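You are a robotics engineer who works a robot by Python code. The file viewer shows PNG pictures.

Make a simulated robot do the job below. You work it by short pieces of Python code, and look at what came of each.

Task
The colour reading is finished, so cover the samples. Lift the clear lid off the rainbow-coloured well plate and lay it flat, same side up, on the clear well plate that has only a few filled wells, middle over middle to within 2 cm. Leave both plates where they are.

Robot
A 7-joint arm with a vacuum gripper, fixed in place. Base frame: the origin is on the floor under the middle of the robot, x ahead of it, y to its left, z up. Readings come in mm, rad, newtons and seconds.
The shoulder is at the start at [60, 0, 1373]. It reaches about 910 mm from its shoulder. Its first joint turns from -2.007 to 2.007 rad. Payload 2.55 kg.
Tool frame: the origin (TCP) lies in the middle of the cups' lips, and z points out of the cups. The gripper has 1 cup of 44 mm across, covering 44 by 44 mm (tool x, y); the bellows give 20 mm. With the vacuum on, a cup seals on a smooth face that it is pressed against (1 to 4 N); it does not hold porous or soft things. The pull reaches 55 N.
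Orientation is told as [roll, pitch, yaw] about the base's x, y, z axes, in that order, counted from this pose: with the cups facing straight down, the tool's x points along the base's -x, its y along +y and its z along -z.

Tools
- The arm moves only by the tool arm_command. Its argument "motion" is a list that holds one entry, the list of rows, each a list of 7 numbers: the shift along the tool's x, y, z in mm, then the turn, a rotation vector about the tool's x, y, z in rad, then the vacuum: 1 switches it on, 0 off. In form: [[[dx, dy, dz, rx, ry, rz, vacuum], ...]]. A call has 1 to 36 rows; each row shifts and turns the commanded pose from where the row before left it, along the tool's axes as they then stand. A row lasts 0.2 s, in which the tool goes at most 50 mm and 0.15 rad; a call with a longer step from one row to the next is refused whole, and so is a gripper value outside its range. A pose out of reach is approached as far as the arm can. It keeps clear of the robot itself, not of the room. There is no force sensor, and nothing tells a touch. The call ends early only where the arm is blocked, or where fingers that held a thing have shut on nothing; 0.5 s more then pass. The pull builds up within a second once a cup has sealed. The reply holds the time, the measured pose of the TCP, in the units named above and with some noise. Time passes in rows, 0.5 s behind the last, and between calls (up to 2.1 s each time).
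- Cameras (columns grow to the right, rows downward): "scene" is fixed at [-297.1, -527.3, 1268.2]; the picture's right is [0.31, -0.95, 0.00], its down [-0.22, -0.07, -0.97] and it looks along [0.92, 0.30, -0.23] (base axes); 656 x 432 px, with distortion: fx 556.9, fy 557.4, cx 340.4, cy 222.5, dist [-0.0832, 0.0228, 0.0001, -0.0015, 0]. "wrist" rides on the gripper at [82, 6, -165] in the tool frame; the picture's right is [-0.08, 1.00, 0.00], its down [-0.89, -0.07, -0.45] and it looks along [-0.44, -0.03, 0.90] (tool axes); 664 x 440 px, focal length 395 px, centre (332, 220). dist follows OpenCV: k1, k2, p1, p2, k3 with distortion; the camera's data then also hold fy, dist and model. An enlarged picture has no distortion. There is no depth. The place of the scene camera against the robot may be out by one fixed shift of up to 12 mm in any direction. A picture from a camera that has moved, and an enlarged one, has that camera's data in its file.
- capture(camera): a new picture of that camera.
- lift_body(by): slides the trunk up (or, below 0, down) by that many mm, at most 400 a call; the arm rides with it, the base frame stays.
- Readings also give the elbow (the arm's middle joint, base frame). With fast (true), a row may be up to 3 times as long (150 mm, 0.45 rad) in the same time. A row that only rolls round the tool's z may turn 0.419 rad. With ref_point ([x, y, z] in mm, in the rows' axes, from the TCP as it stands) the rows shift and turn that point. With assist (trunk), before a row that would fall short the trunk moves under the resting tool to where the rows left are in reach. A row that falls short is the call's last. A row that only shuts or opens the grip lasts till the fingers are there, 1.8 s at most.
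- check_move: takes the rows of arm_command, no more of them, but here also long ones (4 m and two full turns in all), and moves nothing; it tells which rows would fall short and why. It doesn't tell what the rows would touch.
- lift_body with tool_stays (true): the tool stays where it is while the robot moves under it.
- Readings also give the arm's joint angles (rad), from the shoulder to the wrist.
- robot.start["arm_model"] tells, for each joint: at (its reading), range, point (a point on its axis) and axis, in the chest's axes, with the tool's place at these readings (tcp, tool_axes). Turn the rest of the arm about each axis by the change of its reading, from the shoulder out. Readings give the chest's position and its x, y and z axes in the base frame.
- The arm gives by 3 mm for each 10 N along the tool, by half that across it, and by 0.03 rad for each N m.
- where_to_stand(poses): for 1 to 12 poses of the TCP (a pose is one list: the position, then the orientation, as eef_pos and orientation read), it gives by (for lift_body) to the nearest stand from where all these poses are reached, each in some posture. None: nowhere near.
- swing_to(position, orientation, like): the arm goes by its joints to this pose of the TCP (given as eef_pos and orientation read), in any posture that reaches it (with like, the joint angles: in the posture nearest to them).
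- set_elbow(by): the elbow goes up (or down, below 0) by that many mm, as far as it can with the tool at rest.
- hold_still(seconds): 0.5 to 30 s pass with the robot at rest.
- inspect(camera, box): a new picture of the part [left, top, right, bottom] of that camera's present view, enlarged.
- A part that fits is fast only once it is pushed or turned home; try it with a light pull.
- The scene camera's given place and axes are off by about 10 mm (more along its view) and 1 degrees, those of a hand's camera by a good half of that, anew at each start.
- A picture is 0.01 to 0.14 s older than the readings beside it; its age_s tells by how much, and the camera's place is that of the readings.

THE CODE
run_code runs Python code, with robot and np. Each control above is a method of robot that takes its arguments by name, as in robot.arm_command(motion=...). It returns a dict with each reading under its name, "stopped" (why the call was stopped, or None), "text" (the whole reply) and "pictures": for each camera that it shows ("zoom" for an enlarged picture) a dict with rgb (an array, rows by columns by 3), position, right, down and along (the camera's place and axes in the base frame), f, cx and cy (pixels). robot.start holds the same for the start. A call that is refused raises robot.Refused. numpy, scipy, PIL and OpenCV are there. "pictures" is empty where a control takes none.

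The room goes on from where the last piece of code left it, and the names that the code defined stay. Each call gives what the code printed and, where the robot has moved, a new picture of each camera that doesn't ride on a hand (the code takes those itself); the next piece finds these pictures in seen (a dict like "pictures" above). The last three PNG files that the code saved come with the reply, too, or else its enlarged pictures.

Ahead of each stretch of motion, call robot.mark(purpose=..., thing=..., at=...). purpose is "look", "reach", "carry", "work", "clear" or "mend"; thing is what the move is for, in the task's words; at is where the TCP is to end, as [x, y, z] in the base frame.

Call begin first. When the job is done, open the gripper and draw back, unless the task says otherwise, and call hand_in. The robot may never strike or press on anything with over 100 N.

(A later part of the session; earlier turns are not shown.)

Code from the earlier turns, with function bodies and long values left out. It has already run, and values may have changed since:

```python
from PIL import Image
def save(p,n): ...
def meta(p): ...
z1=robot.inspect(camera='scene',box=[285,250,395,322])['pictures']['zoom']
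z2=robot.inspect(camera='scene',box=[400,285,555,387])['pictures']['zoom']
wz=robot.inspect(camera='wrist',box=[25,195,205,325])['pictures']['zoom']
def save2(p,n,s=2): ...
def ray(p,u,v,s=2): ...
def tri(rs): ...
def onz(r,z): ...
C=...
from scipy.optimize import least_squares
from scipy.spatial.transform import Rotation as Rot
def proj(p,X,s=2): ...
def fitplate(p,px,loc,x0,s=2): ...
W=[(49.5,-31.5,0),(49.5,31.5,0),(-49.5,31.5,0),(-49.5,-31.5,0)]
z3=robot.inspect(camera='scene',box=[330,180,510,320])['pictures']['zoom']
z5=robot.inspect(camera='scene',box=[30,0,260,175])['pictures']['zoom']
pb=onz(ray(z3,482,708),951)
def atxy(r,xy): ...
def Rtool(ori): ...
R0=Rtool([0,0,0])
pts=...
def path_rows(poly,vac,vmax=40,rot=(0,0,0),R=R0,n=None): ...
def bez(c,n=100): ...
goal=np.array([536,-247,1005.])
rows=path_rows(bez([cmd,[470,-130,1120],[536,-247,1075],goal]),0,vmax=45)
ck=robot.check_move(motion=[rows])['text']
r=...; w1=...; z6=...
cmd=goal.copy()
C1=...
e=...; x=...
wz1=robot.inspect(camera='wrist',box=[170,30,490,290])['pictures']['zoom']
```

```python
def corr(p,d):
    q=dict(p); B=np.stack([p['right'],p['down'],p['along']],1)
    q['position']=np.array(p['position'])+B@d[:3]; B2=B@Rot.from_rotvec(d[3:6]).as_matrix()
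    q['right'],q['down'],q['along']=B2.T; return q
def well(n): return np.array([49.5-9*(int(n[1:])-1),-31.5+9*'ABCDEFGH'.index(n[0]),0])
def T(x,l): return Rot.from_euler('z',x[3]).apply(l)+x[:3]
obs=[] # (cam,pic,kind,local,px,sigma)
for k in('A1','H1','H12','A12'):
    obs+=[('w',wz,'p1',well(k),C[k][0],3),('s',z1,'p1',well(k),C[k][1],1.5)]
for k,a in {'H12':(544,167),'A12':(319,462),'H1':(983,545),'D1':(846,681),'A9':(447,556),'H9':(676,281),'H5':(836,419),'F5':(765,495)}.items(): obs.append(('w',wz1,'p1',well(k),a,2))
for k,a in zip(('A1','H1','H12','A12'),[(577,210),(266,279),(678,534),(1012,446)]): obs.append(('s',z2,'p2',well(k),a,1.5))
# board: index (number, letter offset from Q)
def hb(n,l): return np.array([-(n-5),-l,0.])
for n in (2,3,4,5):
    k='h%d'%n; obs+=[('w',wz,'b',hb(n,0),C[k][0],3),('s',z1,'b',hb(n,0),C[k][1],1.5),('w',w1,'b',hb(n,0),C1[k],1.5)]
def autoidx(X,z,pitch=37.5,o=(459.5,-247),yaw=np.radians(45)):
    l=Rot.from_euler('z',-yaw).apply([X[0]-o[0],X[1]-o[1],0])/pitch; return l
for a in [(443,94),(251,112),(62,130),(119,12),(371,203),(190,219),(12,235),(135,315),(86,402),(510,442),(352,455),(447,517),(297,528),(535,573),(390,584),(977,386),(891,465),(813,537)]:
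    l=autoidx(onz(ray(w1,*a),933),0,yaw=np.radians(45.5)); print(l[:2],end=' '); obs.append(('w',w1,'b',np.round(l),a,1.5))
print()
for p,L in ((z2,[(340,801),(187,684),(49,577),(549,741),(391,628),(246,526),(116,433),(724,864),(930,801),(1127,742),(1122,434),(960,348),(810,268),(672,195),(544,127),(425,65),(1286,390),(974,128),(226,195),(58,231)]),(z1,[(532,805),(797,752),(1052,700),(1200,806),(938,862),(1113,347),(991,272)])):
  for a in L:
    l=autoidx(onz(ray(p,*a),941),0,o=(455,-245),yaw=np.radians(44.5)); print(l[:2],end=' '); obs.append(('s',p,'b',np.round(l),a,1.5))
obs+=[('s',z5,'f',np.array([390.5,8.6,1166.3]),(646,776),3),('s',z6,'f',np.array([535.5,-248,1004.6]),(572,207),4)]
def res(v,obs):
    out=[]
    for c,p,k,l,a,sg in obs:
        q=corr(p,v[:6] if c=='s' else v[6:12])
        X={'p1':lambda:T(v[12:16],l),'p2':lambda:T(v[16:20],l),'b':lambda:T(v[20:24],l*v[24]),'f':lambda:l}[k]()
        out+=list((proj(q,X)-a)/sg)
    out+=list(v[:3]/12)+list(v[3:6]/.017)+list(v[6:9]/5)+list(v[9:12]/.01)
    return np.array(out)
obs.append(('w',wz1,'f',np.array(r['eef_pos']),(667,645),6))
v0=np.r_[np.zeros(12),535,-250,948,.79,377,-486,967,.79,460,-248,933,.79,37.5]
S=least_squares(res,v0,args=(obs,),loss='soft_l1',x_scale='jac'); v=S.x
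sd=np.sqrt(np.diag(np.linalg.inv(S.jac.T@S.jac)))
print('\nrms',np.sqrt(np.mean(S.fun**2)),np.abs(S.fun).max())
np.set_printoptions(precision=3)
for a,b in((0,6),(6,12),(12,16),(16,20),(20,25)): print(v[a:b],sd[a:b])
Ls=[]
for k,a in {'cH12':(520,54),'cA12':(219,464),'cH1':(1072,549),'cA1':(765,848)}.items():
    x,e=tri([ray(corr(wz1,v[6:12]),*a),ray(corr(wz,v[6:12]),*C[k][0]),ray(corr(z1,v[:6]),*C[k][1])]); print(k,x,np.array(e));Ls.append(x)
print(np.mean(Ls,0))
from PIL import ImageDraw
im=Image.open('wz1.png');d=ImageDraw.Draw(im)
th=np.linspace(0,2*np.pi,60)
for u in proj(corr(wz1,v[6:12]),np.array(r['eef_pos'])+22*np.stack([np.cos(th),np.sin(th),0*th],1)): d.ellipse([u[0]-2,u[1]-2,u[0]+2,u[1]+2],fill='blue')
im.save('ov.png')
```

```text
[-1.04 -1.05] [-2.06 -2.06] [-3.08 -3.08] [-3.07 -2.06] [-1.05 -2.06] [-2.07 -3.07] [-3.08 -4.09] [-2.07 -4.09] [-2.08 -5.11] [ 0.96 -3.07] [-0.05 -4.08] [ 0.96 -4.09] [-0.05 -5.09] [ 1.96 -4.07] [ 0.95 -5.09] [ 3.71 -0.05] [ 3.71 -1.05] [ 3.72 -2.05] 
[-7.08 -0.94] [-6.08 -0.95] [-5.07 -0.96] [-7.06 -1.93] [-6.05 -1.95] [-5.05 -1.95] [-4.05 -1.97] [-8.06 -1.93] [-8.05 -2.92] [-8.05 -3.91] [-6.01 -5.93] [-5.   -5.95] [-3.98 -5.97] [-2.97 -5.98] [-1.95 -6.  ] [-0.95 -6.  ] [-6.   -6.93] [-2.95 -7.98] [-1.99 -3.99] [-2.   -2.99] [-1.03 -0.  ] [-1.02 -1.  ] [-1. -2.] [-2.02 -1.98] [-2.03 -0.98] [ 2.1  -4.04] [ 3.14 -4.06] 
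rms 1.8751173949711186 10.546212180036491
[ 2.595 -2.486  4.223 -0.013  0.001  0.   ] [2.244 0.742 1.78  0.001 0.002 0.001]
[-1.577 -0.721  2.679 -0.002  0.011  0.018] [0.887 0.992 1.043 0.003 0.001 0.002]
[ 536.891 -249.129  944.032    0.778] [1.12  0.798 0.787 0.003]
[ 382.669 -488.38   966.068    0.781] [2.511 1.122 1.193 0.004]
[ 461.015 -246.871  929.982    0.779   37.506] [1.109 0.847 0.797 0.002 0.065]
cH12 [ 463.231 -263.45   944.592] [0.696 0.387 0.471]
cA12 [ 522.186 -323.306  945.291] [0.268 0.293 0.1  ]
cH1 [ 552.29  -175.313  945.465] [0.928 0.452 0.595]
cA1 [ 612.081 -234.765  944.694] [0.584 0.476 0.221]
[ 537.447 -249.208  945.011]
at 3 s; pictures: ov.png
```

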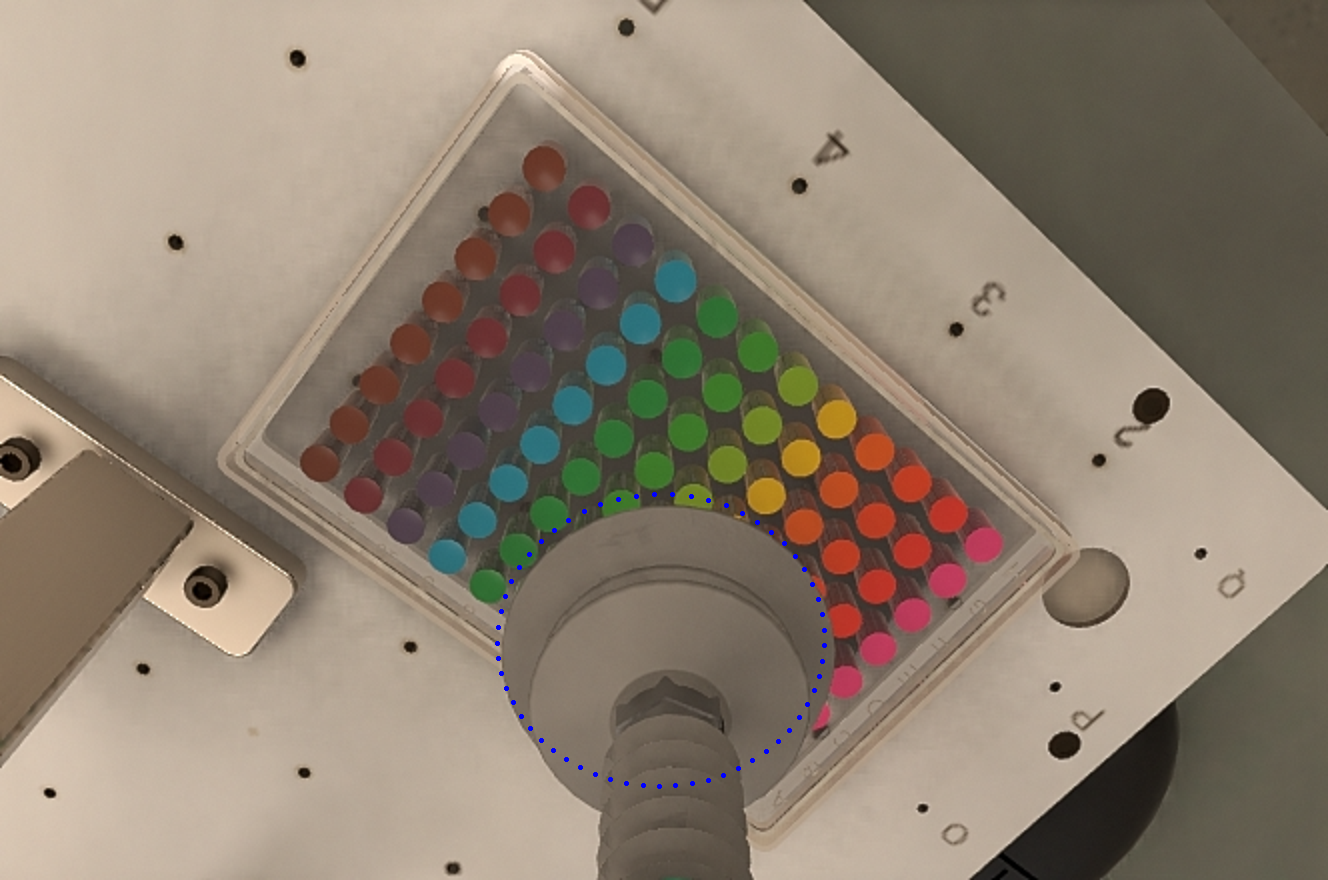

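```python
obs=[o for o in obs if o[4] not in[(977,386),(891,465),(813,537),(667,645)]]
pc=proj(corr(wz1,v[6:12]),np.array(r['eef_pos'])); print(pc)
obs.append(('w',wz1,'f',np.array(r['eef_pos']),tuple(pc+[7,11]),4))
S=least_squares(res,v0,args=(obs,),loss='soft_l1',x_scale='jac'); v=S.x
sd=np.sqrt(np.diag(np.linalg.inv(S.jac.T@S.jac)))
print('rms',np.sqrt(np.mean(S.fun**2)),np.abs(S.fun).max())
for a,b in((0,6),(6,12),(12,16),(16,20),(20,25)): print(v[a:b],sd[a:b])
Ls=[]
for k,a in {'cH12':(520,54),'cA12':(219,464),'cH1':(1072,549),'cA1':(765,848)}.items():
    x,e=tri([ray(corr(wz1,v[6:12]),*a),ray(corr(wz,v[6:12]),*C[k][0]),ray(corr(z1,v[:6]),*C[k][1])]); print(k,x,np.array(e));Ls.append(x)
print(np.mean(Ls,0))
```

```text
[661.471 648.29 ]
rms 0.33334524491153533 1.4609285772627758
[ 5.08  -2.416  2.309 -0.013 -0.002 -0.   ] [2.074 0.754 1.563 0.001 0.002 0.001]
[-1.978 -1.691  2.319  0.001  0.009  0.015] [0.565 0.686 0.91  0.002 0.001 0.002]
[ 534.973 -249.947  944.4      0.781] [0.728 0.515 0.771 0.003]
[ 381.547 -489.546  966.413    0.784] [2.415 0.899 1.186 0.003]
[ 459.165 -247.855  930.371    0.782   37.504] [0.735 0.582 0.783 0.002 0.062]
cH12 [ 461.518 -264.446  945.012] [0.727 0.478 0.46 ]
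cA12 [ 520.538 -324.108  945.723] [0.375 0.42  0.154]
cH1 [ 550.102 -176.179  945.771] [1.145 0.59  0.712]
cA1 [ 609.87  -235.388  945.036] [0.744 0.555 0.33 ]
[ 535.507 -250.03   945.386]
at 3 s; pictures: none, as the robot has not moved
```

```python
def avgpos(n=8):
    return np.mean([robot.capture(camera='wrist')['eef_pos'] for _ in range(n)],0)
try:
    cmd=avgpos()
except Exception as ex:
    print(ex); cmd=np.array(r['eef_pos'],float)
print(cmd)
goal=np.array([535.3,-250,940.5])
rows=path_rows([cmd,[535.3,-250,965],goal],0,n=7)
rows[-1][6]=1; rows[-2][6]=1
rows+=[[0,0,0,0,0,0,1]]*2
robot.mark(purpose='reach',thing='clear lid',at=goal.tolist())
r=robot.arm_command(motion=[rows]); print(r['text']); cmd=goal.copy()
wz2=robot.inspect(camera='wrist',box=[130,60,530,360])['pictures']['zoom']; save2(wz2,'wz2.png')
z7=robot.inspect(camera='scene',box=[270,225,420,325])['pictures']['zoom']; save2(z7,'z7.png')
```

```text
'eef_pos'
[ 535.  -248.7 1004.2]
time: 5.2
eef_pos: [534.4, -247.4, 945.1]
orientation: [-0.001, 0.003, -0.001]
joint angles: [0.482, 1.227, 0.072, 1.14, -0.002, 0.71, -0.48]
elbow: [334.2, -144.8, 1431.8]
joints allow a turn about the tool's z of: [3.491, -2.443]
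trunk travel left (down, up): [-925.0, 65.0]
chest position: [-4.5, 2.8, 1372.7]
chest axes: [[1.0, 0.0, 0.0033], [0.0, 1.0, -0.0021], [-0.0033, 0.0021, 1.0]]
at 5 s; pictures: scene, wz2.png, z7.png
```

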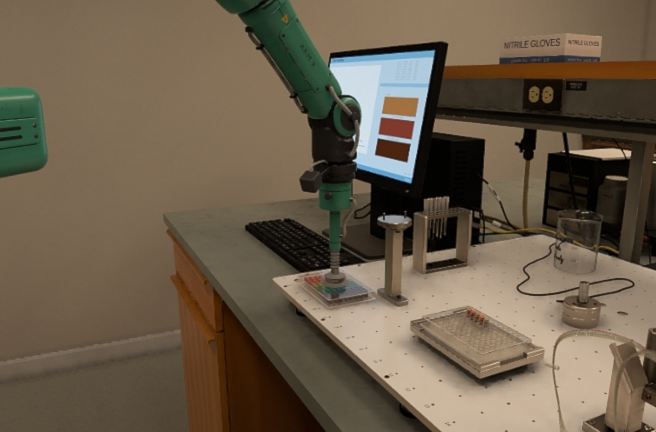

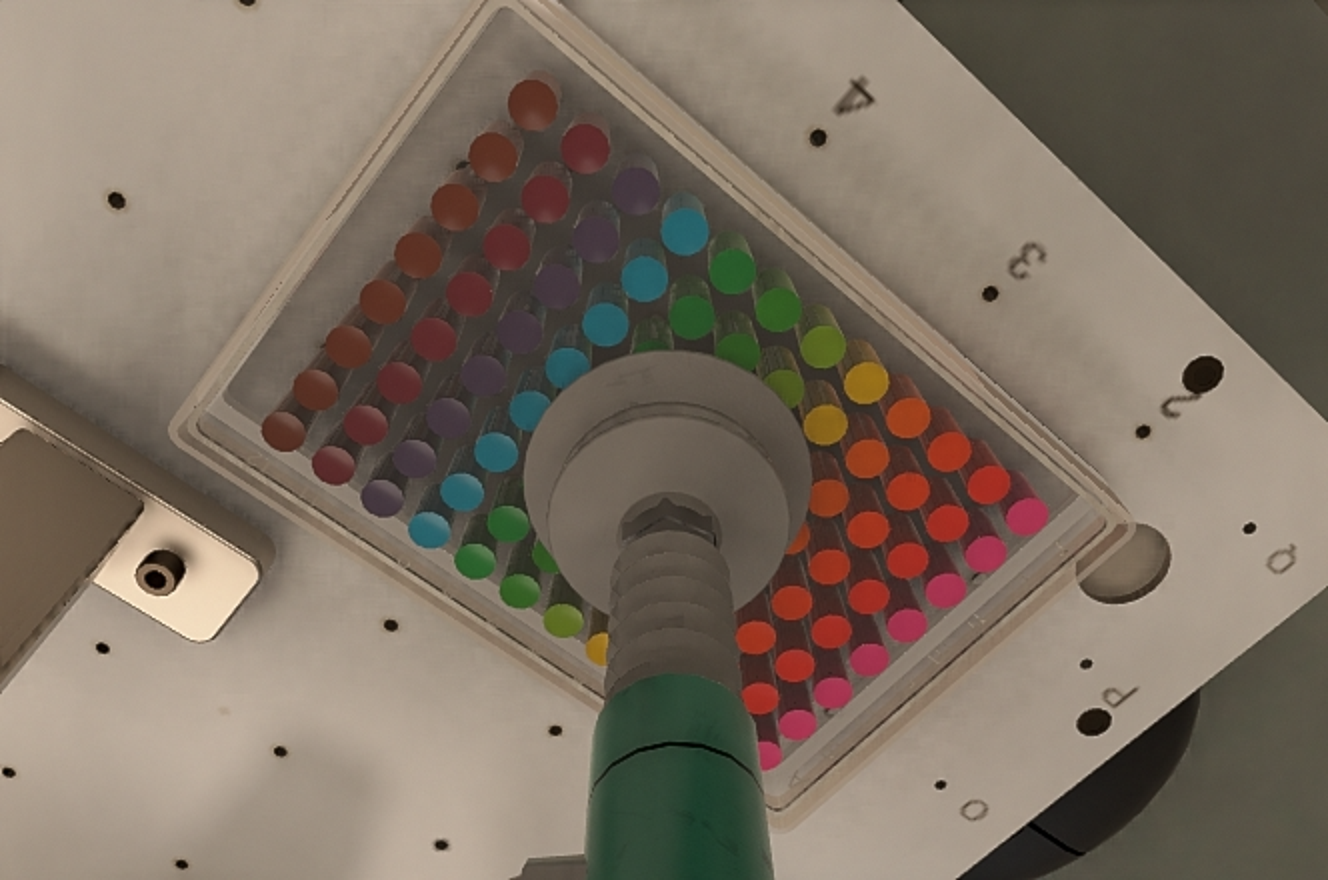

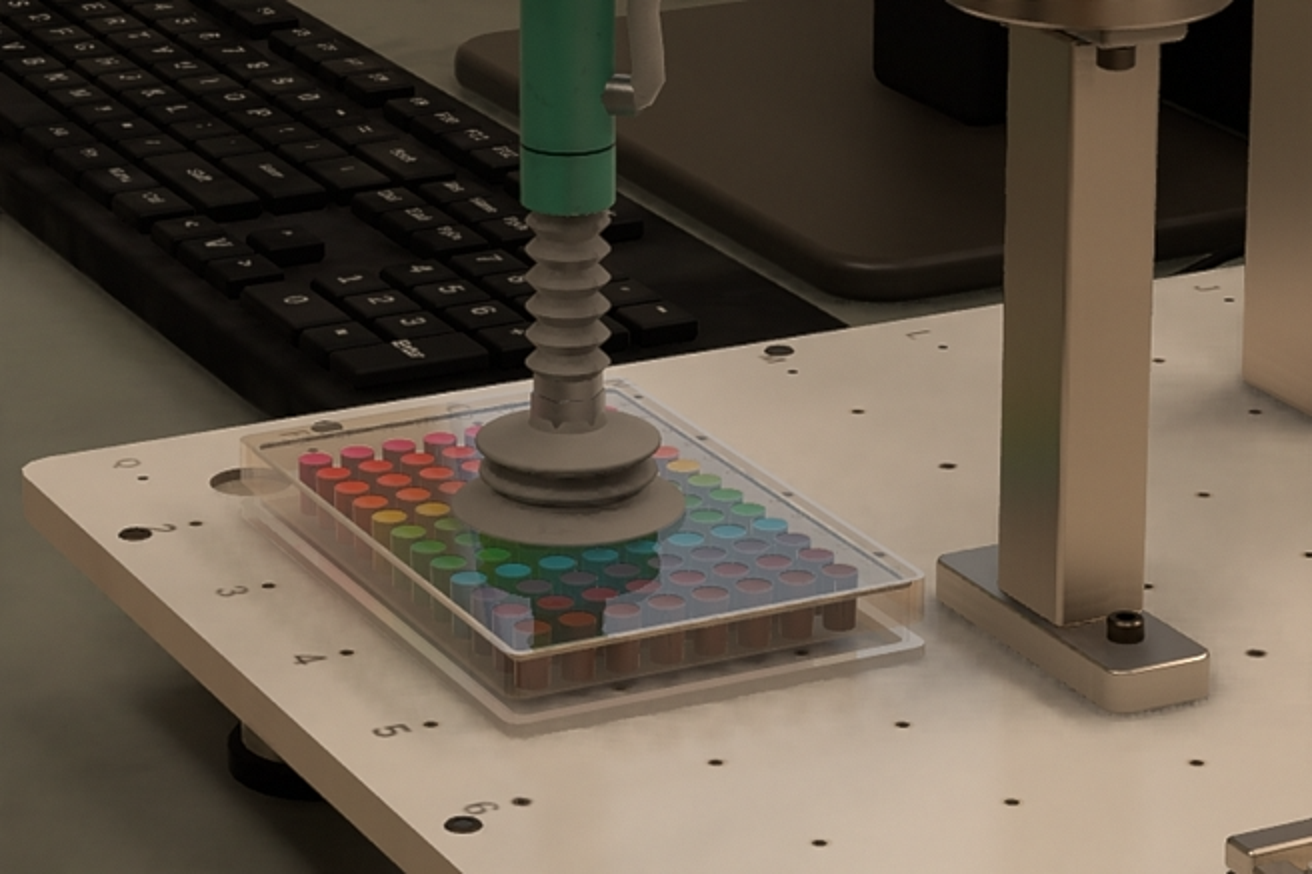

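```python
goal=np.array([533.5,-248,1000.])
rows=[[0,0,-3,0,0,0,1],[0,0,-4,0,0,0,1]]; cmd=cmd+[0,0,7]
rows+=path_rows([cmd,goal],1,n=5)
robot.mark(purpose='carry',thing='clear lid',at=[381.5,-489.5,968])
r=robot.arm_command(motion=[rows]); print(r['text']); cmd=goal.copy()
wz3=robot.inspect(camera='wrist',box=[100,20,560,340])['pictures']['zoom']; save2(wz3,'wz3.png')
z8=robot.inspect(camera='scene',box=[270,225,420,325])['pictures']['zoom']; save2(z8,'z8.png')
```

```text
time: 7.6
eef_pos: [534.7, -248.1, 999.9]
orientation: [-0.001, 0.003, -0.001]
joint angles: [0.482, 1.086, 0.07, 1.23, -0.002, 0.761, -0.48]
elbow: [322.8, -134.5, 1476.6]
joints allow a turn about the tool's z of: [3.491, -2.443]
trunk travel left (down, up): [-925.0, 65.0]
chest position: [-3.5, 2.8, 1373.7]
chest axes: [[1.0, 0.0, 0.0024], [0.0, 1.0, -0.0017], [-0.0024, 0.0017, 1.0]]
at 8 s; pictures: scene, wz3.png, z8.png
```

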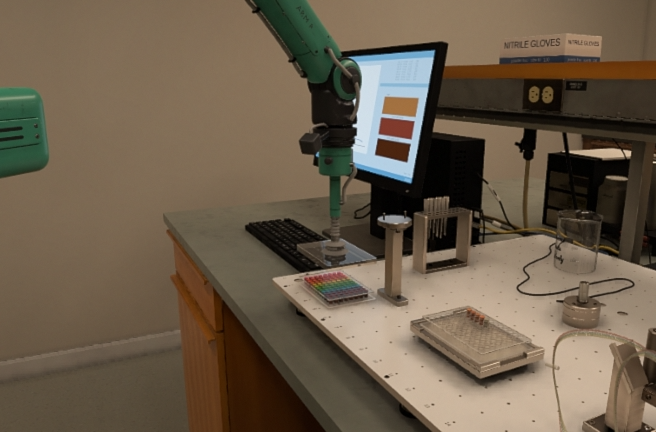

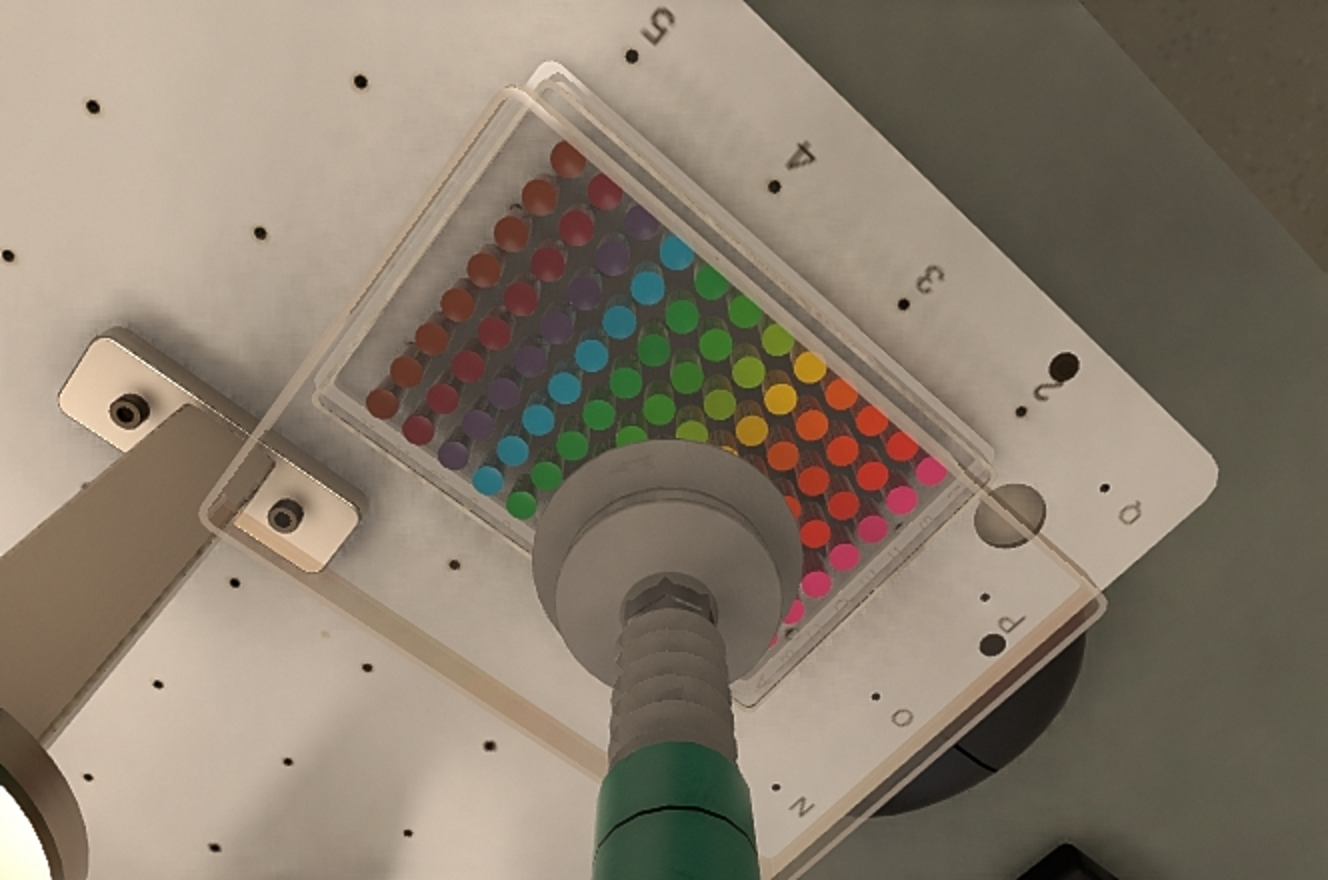

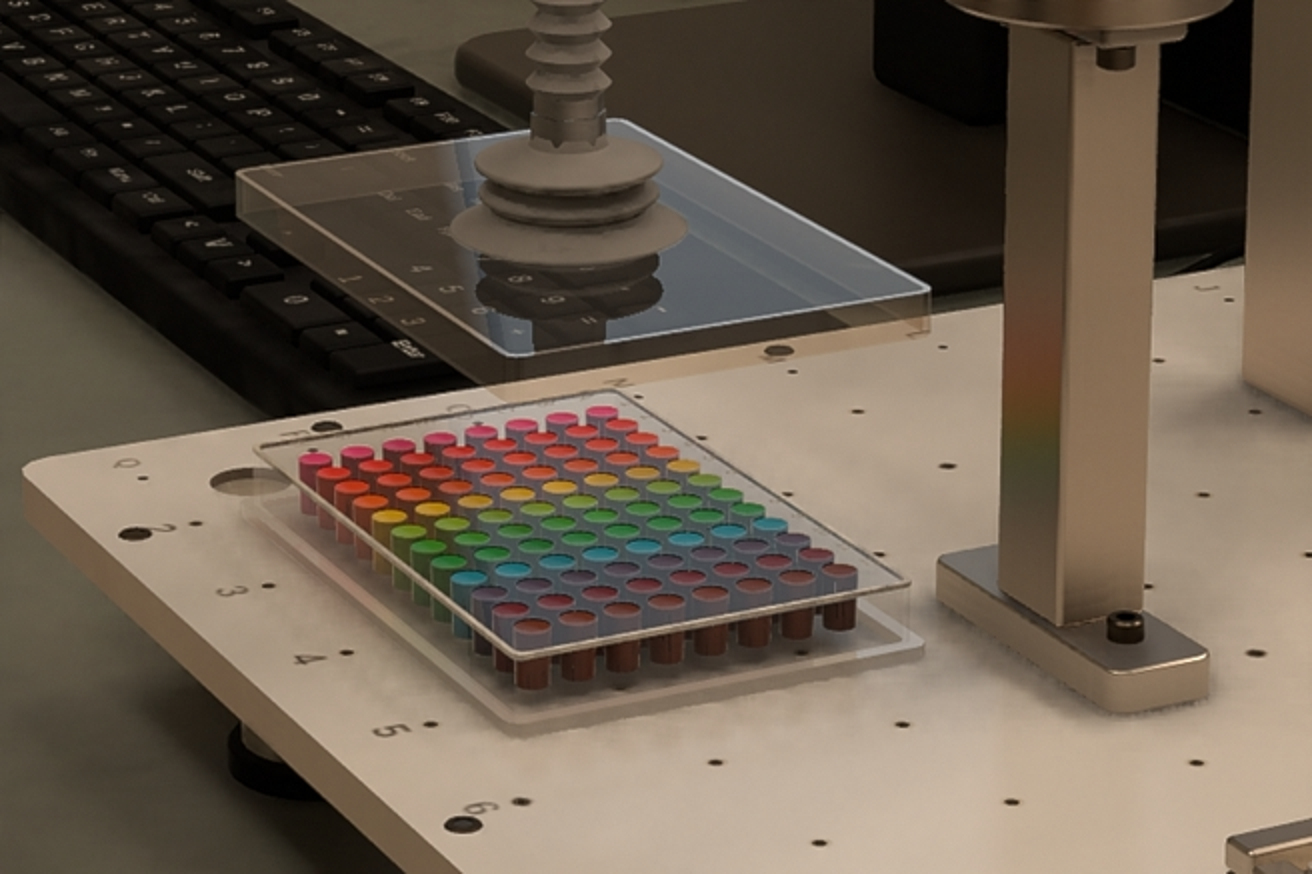

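```python
Ls=[]
for a,b in [((511,85),(511,360)),((199,520),(934,287)),((1107,606),(233,173))]:
    x,e=tri([ray(corr(wz3,v[6:12]),*a),ray(corr(z8,v[:6]),*b)]); print(x,np.array(e)); Ls.append(x)
off=(Ls[1]+Ls[2])/2-np.array(r['eef_pos']); print('off',off)
cur=np.array(r['eef_pos'],float)
Rl=Rot.from_euler('z',.782)
goal=np.array([381.5-off[0],-489.5-off[1],990.])
B=bez([cur,cur+Rl.apply([-45,45,15]),cur+Rl.apply([-250,30,35]),goal])
post=onz(ray(corr(z3,v[:6]),482,708),940); print('post',post)
l=Rl.inv().apply(post-B); cl=np.hypot(np.maximum(abs(l[:,0])-64-16,0),np.maximum(abs(l[:,1])-43-9,0)); print('clear',cl[::8])
rows=path_rows(B,1,vmax=36)
ck=robot.check_move(motion=[rows])['text']; print(len(rows),ck)
if 'would fall short' not in ck and cl.min()>=cl[0]-.5:
    r=robot.arm_command(motion=[rows]); print(r['text']); cmd=goal.copy()
    wz4=robot.inspect(camera='wrist',box=[100,20,560,370])['pictures']['zoom']; save2(wz4,'wz4.png')
    z9=robot.inspect(camera='scene',box=[400,275,560,385])['pictures']['zoom']; save2(z9,'z9.png')
```

```text
[ 459.417 -263.363 1000.068] [0.028 0.028]
[ 519.081 -323.274 1001.14 ] [0.026 0.026]
[ 549.787 -173.91  1000.057] [0.355 0.355]
off [-0.266 -0.492  0.699]
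post [ 528.729 -347.981  940.   ]
clear [ 14.659  24.383  31.699  36.549  38.876  38.622  35.73   33.398  47.569
  68.745  90.226 108.144 120.605]
14 every row is in reach
time: 10.9
eef_pos: [380.9, -487.4, 991.7]
orientation: [-0.001, 0.003, -0.001]
joint angles: [0.986, 1.312, -0.009, 0.899, -0.003, 0.944, -0.984]
elbow: [231.7, -256.5, 1422.4]
joints allow a turn about the tool's z of: [4.014, -1.92]
trunk travel left (down, up): [-925.0, 65.0]
chest position: [-3.0, 3.9, 1373.3]
chest axes: [[1.0, 0.0, 0.002], [0.0, 1.0, -0.0024], [-0.002, 0.0024, 1.0]]
at 11 s; pictures: scene, wz4.png, z9.png
```

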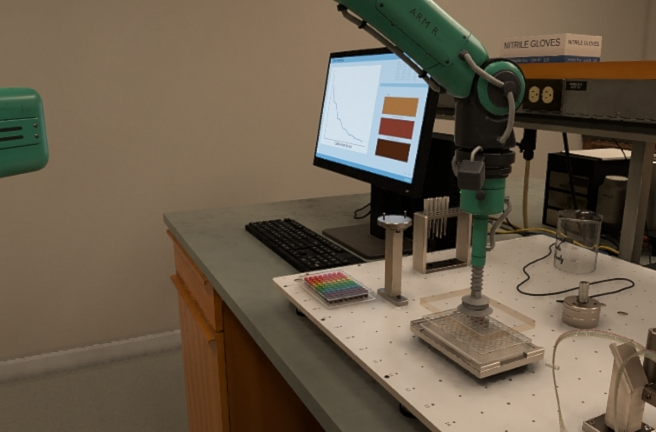

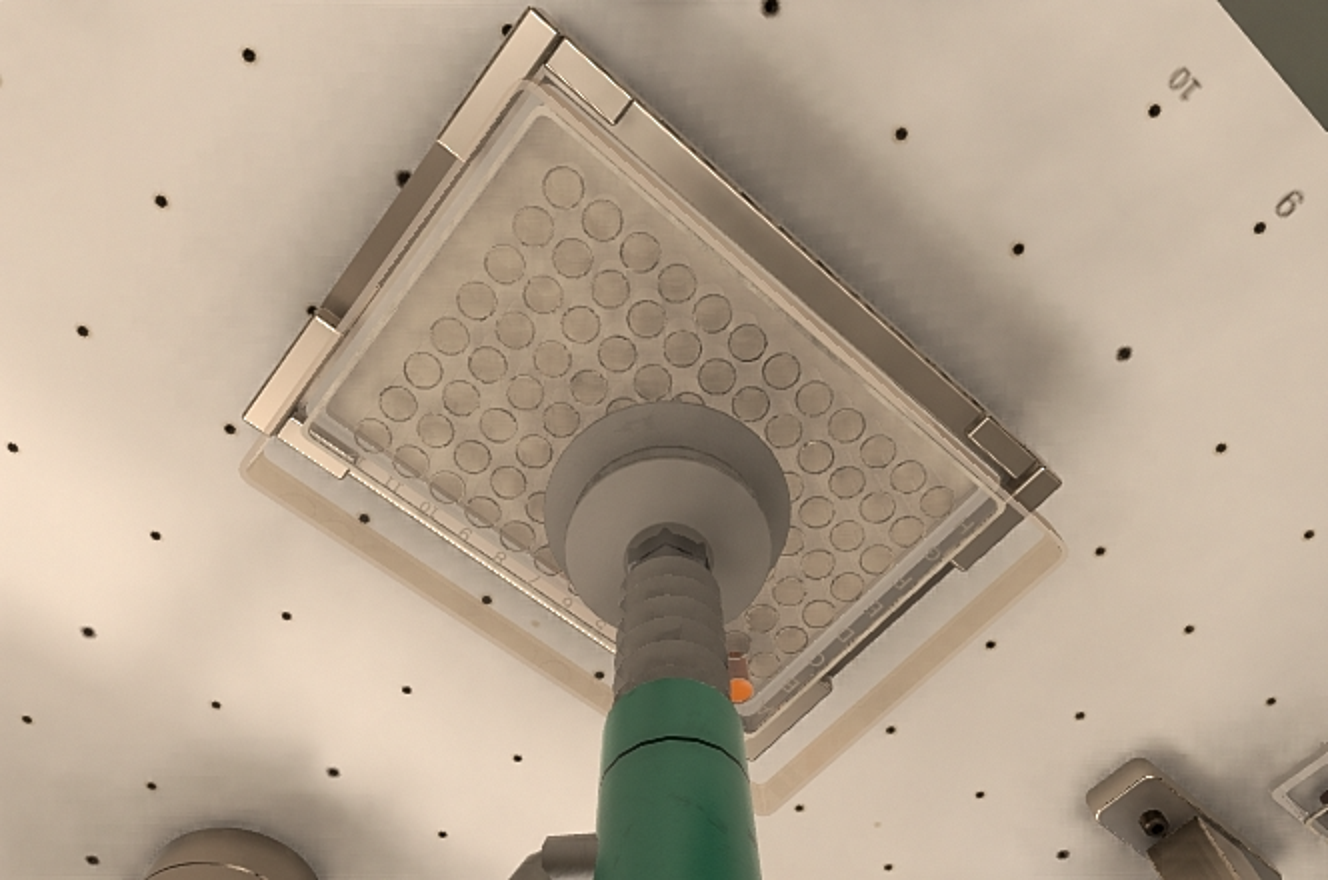

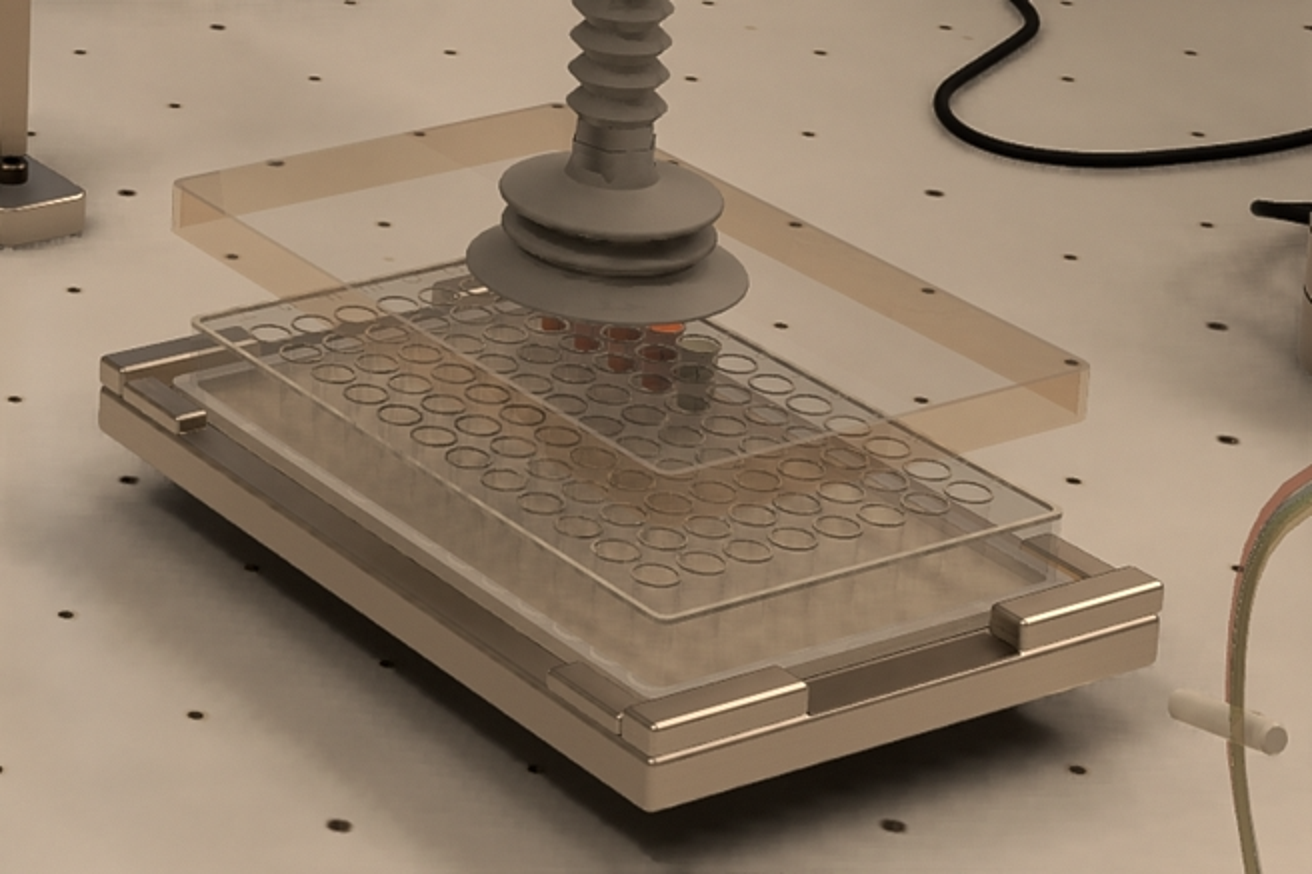

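```python
cw=corr(wz4,v[6:12]); cs=corr(z9,v[:6])
Q={}
for k,a,b in [('H12',(563,187),(656,575)),('A12',(373,435),(969,492)),('H1',(937,501),(269,332)),('pH12',(539,104),(660,622)),('pA12',(306,434),(1064,514)),('pH1',(1006,507),(190,319)),('lH12',(526,78),(672,474)),('lA12',(239,474),(1091,364)),('lH1',(1069,552),(171,182)),('lA1',(765,816),(556,101))]:
    Q[k],e=tri([ray(cw,*a),ray(cs,*b)]); print(k,Q[k],np.array(e))
for p in('','p','l'):
    d1=Q[p+'H1']-Q[p+'H12'];d2=Q[p+'H12']-Q[p+'A12'];d3=Q[p+'H1']-Q[p+'A12']
    print(p,(Q[p+'A12']+Q[p+'H1'])/2,np.linalg.norm(d1),np.linalg.norm(d2),[np.degrees(np.arctan2(d[1],d[0])) for d in(d1,d2,d3)])
print((Q['lA1']+Q['lH12'])/2)
def box_around(p,uv,cam_f,cx,cy,hw,hh):
    u=((uv[0]+.5)/2-.5-p['cx'])/p['f']*cam_f+cx; w=((uv[1]+.5)/2-.5-p['cy'])/p['f']*cam_f+cy
    return [int(u-hw),int(w-hh),int(u+hw),int(w+hh)]
zz=[]
for i,uv in enumerate([(535,130),(320,450),(990,520)]):
    p=robot.inspect(camera='wrist',box=box_around(wz4,uv,395.2,332,220,56,37))['pictures']['zoom']; zz.append(p); save2(p,'c%d.png'%i)
```

```text
H12 [ 325.383 -502.225  966.009] [0.253 0.253]
A12 [ 369.828 -546.889  966.056] [0.241 0.241]
H1 [ 395.593 -432.283  966.272] [0.405 0.405]
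pH12 [ 311.114 -504.251  965.613] [0.573 0.573]
pA12 [ 368.88  -560.978  964.828] [0.017 0.017]
pH1 [ 398.794 -417.748  965.462] [0.038 0.038]
lH12 [ 305.756 -503.727  991.858] [0.458 0.458]
lA12 [ 364.912 -562.932  992.351] [0.325 0.325]
lH1 [ 395.612 -414.271  991.501] [0.224 0.224]
lA1 [ 454.258 -473.569  992.179] [0.644 0.644]
 [ 382.71  -489.586  966.164] 99.10278815896577 63.009459708248315 [np.float64(44.89091446612921), np.float64(134.85867272269635), np.float64(77.32987760849687)]
p [ 383.837 -489.363  965.145] 123.16890723546013 80.96506198210379 [np.float64(44.612850069248175), np.float64(135.5200634060104), np.float64(78.202942621019)]
l [ 380.262 -488.602  991.926] 126.79358208078536 83.69510796839049 [np.float64(44.87210983294657), np.float64(134.975996578363), np.float64(78.33164880885536)]
[ 380.007 -488.648  992.018]
at 11 s; pictures: c0.png, c1.png, c2.png
```

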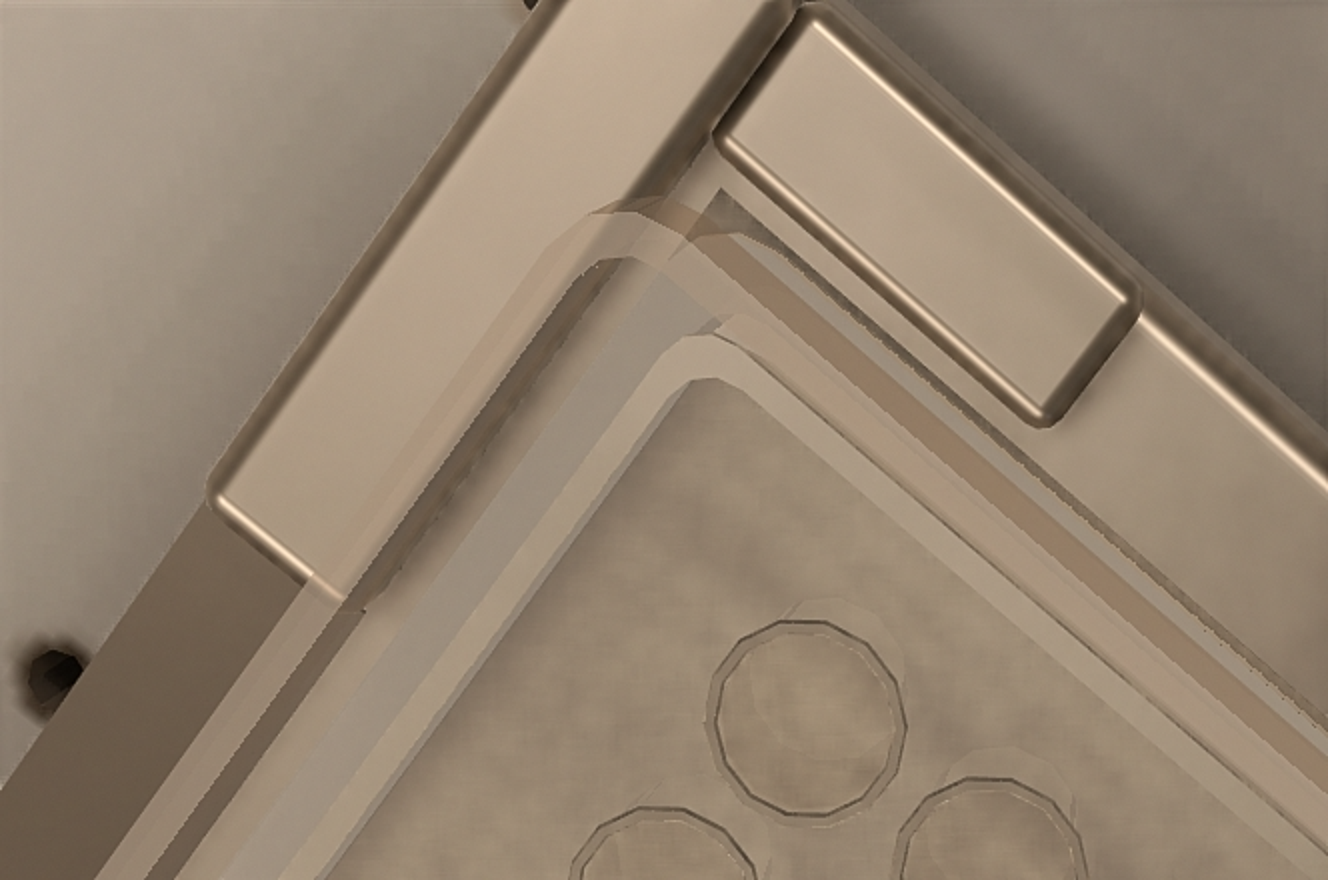

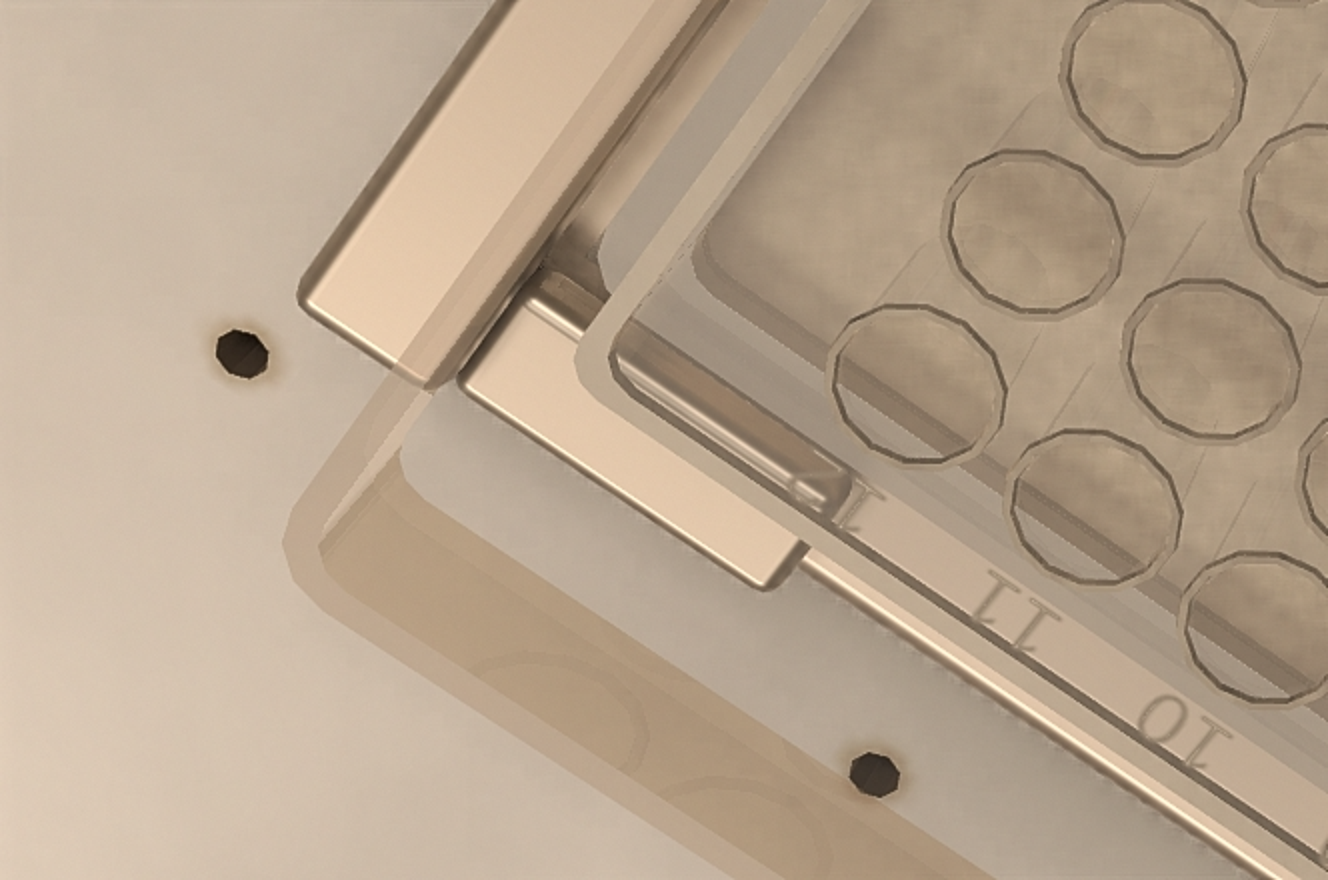

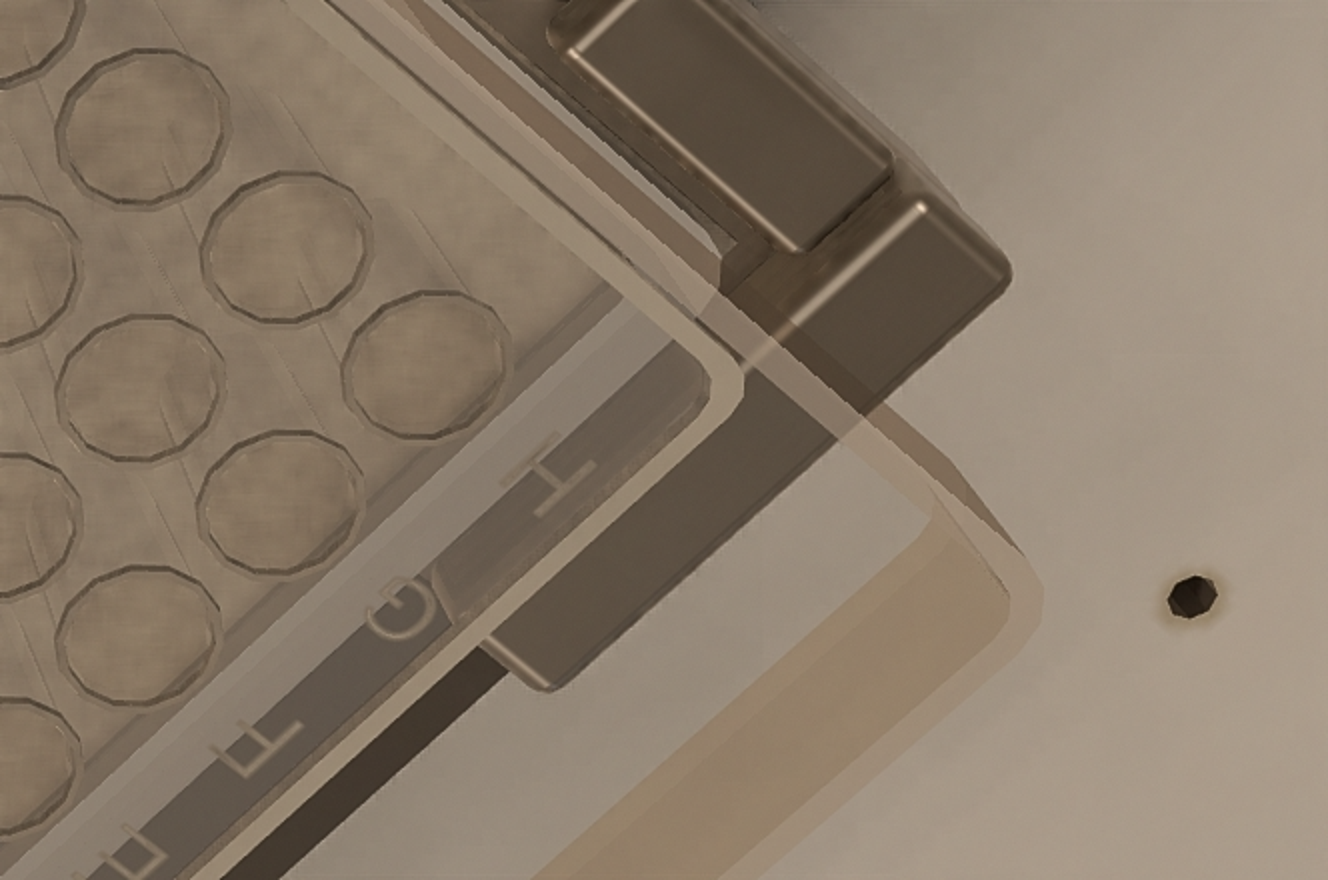

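```python
c0=np.array([382.7,-489.6,0]); Rl=Rot.from_euler('z',np.radians(44.87))
def loc(i,uv,z): return Rl.inv().apply(onz(ray(corr(zz[i],v[6:12]),*uv),z)-c0)[:2]
print([p['position'] for p in zz],wz4['position'])
for nm,z,L in [('wells',966.1,[(0,(806,719)),(1,(916,383)),(2,(428,365))]),
 ('p12',966.1,[(0,(665,350)),(0,(292,880)),(1,(830,0)),(1,(583,335))]),('p1',966.1,[(2,(730,425)),(2,(200,880))]),
 ('pH',966.1,[(0,(735,348)),(2,(735,358))]),('pA',966.1,[(1,(600,403)),(1,(1280,880))]),
 ('l12',992,[(0,(553,240)),(0,(95,880)),(1,(395,365)),(1,(295,508))]),('l1',992,[(2,(1020,650)),(2,(745,880))]),
 ('lH',992,[(0,(690,240)),(2,(780,340)),(2,(1025,555))]),('lA',992,[(1,(325,610)),(1,(735,880))]),('linner',992,[(1,(345,590)),(2,(990,635)),(1,(325,530)),(2,(1000,580))])]:
    print(nm,[loc(i,uv,z).round(2).tolist() for i,uv in L])
```

```text
[array([ 299.5, -481.7, 1156.1]), array([ 299.5, -481.7, 1156.1]), array([ 299.5, -481.7, 1156.1])] [ 299.5 -481.7 1156.1]
wells [[-49.51, 31.3], [-49.53, -31.83], [49.86, 31.23]]
p12 [[-61.57, 38.44], [-61.14, 13.64], [-61.51, -19.64], [-61.58, -39.0]]
p1 [[62.59, 37.89], [61.51, 5.68]]
pH [[-59.62, 40.17], [60.21, 40.28]]
pA [[-59.39, -41.25], [-23.77, -41.9]]
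l12 [[-65.35, 42.22], [-65.37, 16.29], [-65.37, -30.26], [-65.3, -37.69]]
l1 [[62.84, 42.11], [62.55, 27.89]]
lH [[-62.03, 45.01], [44.99, 45.11], [59.64, 45.04]]
lA [[-62.34, -40.69], [-44.36, -40.81]]
linner [[-62.18, -39.48], [61.38, 41.79], [-64.0, -37.77], [59.75, 43.68]]
at 11 s; pictures: none, as the robot has not moved
```

```python
rows=path_rows([[0,0,0],[2.75,-0.85,-13.5]],1,n=3)
robot.mark(purpose='carry',thing='clear lid',at=[383.6,-488.3,967])
r=robot.arm_command(motion=[rows]); print(r['text'])
zz=[]
for i,uv in enumerate([(535,130),(320,450),(990,520)]):
    p=robot.inspect(camera='wrist',box=box_around(wz4,uv,395.2,332,220,56,37))['pictures']['zoom']; zz.append(p); save2(p,'c%d.png'%i)
z10=robot.inspect(camera='scene',box=[400,275,560,385])['pictures']['zoom']; save2(z10,'z10.png')
```

```text
time: 12.0
eef_pos: [385.0, -488.0, 978.7]
orientation: [-0.002, 0.001, -0.001]
joint angles: [0.983, 1.358, -0.014, 0.857, -0.003, 0.944, -0.981]
elbow: [232.6, -262.4, 1405.1]
joints allow a turn about the tool's z of: [4.014, -1.92]
trunk travel left (down, up): [-925.0, 65.0]
chest position: [-3.0, 4.0, 1373.2]
chest axes: [[1.0, 0.0, 0.0021], [0.0, 1.0, -0.0025], [-0.0021, 0.0025, 1.0]]
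at 12 s; pictures: scene, c1.png, c2.png, z10.png
```

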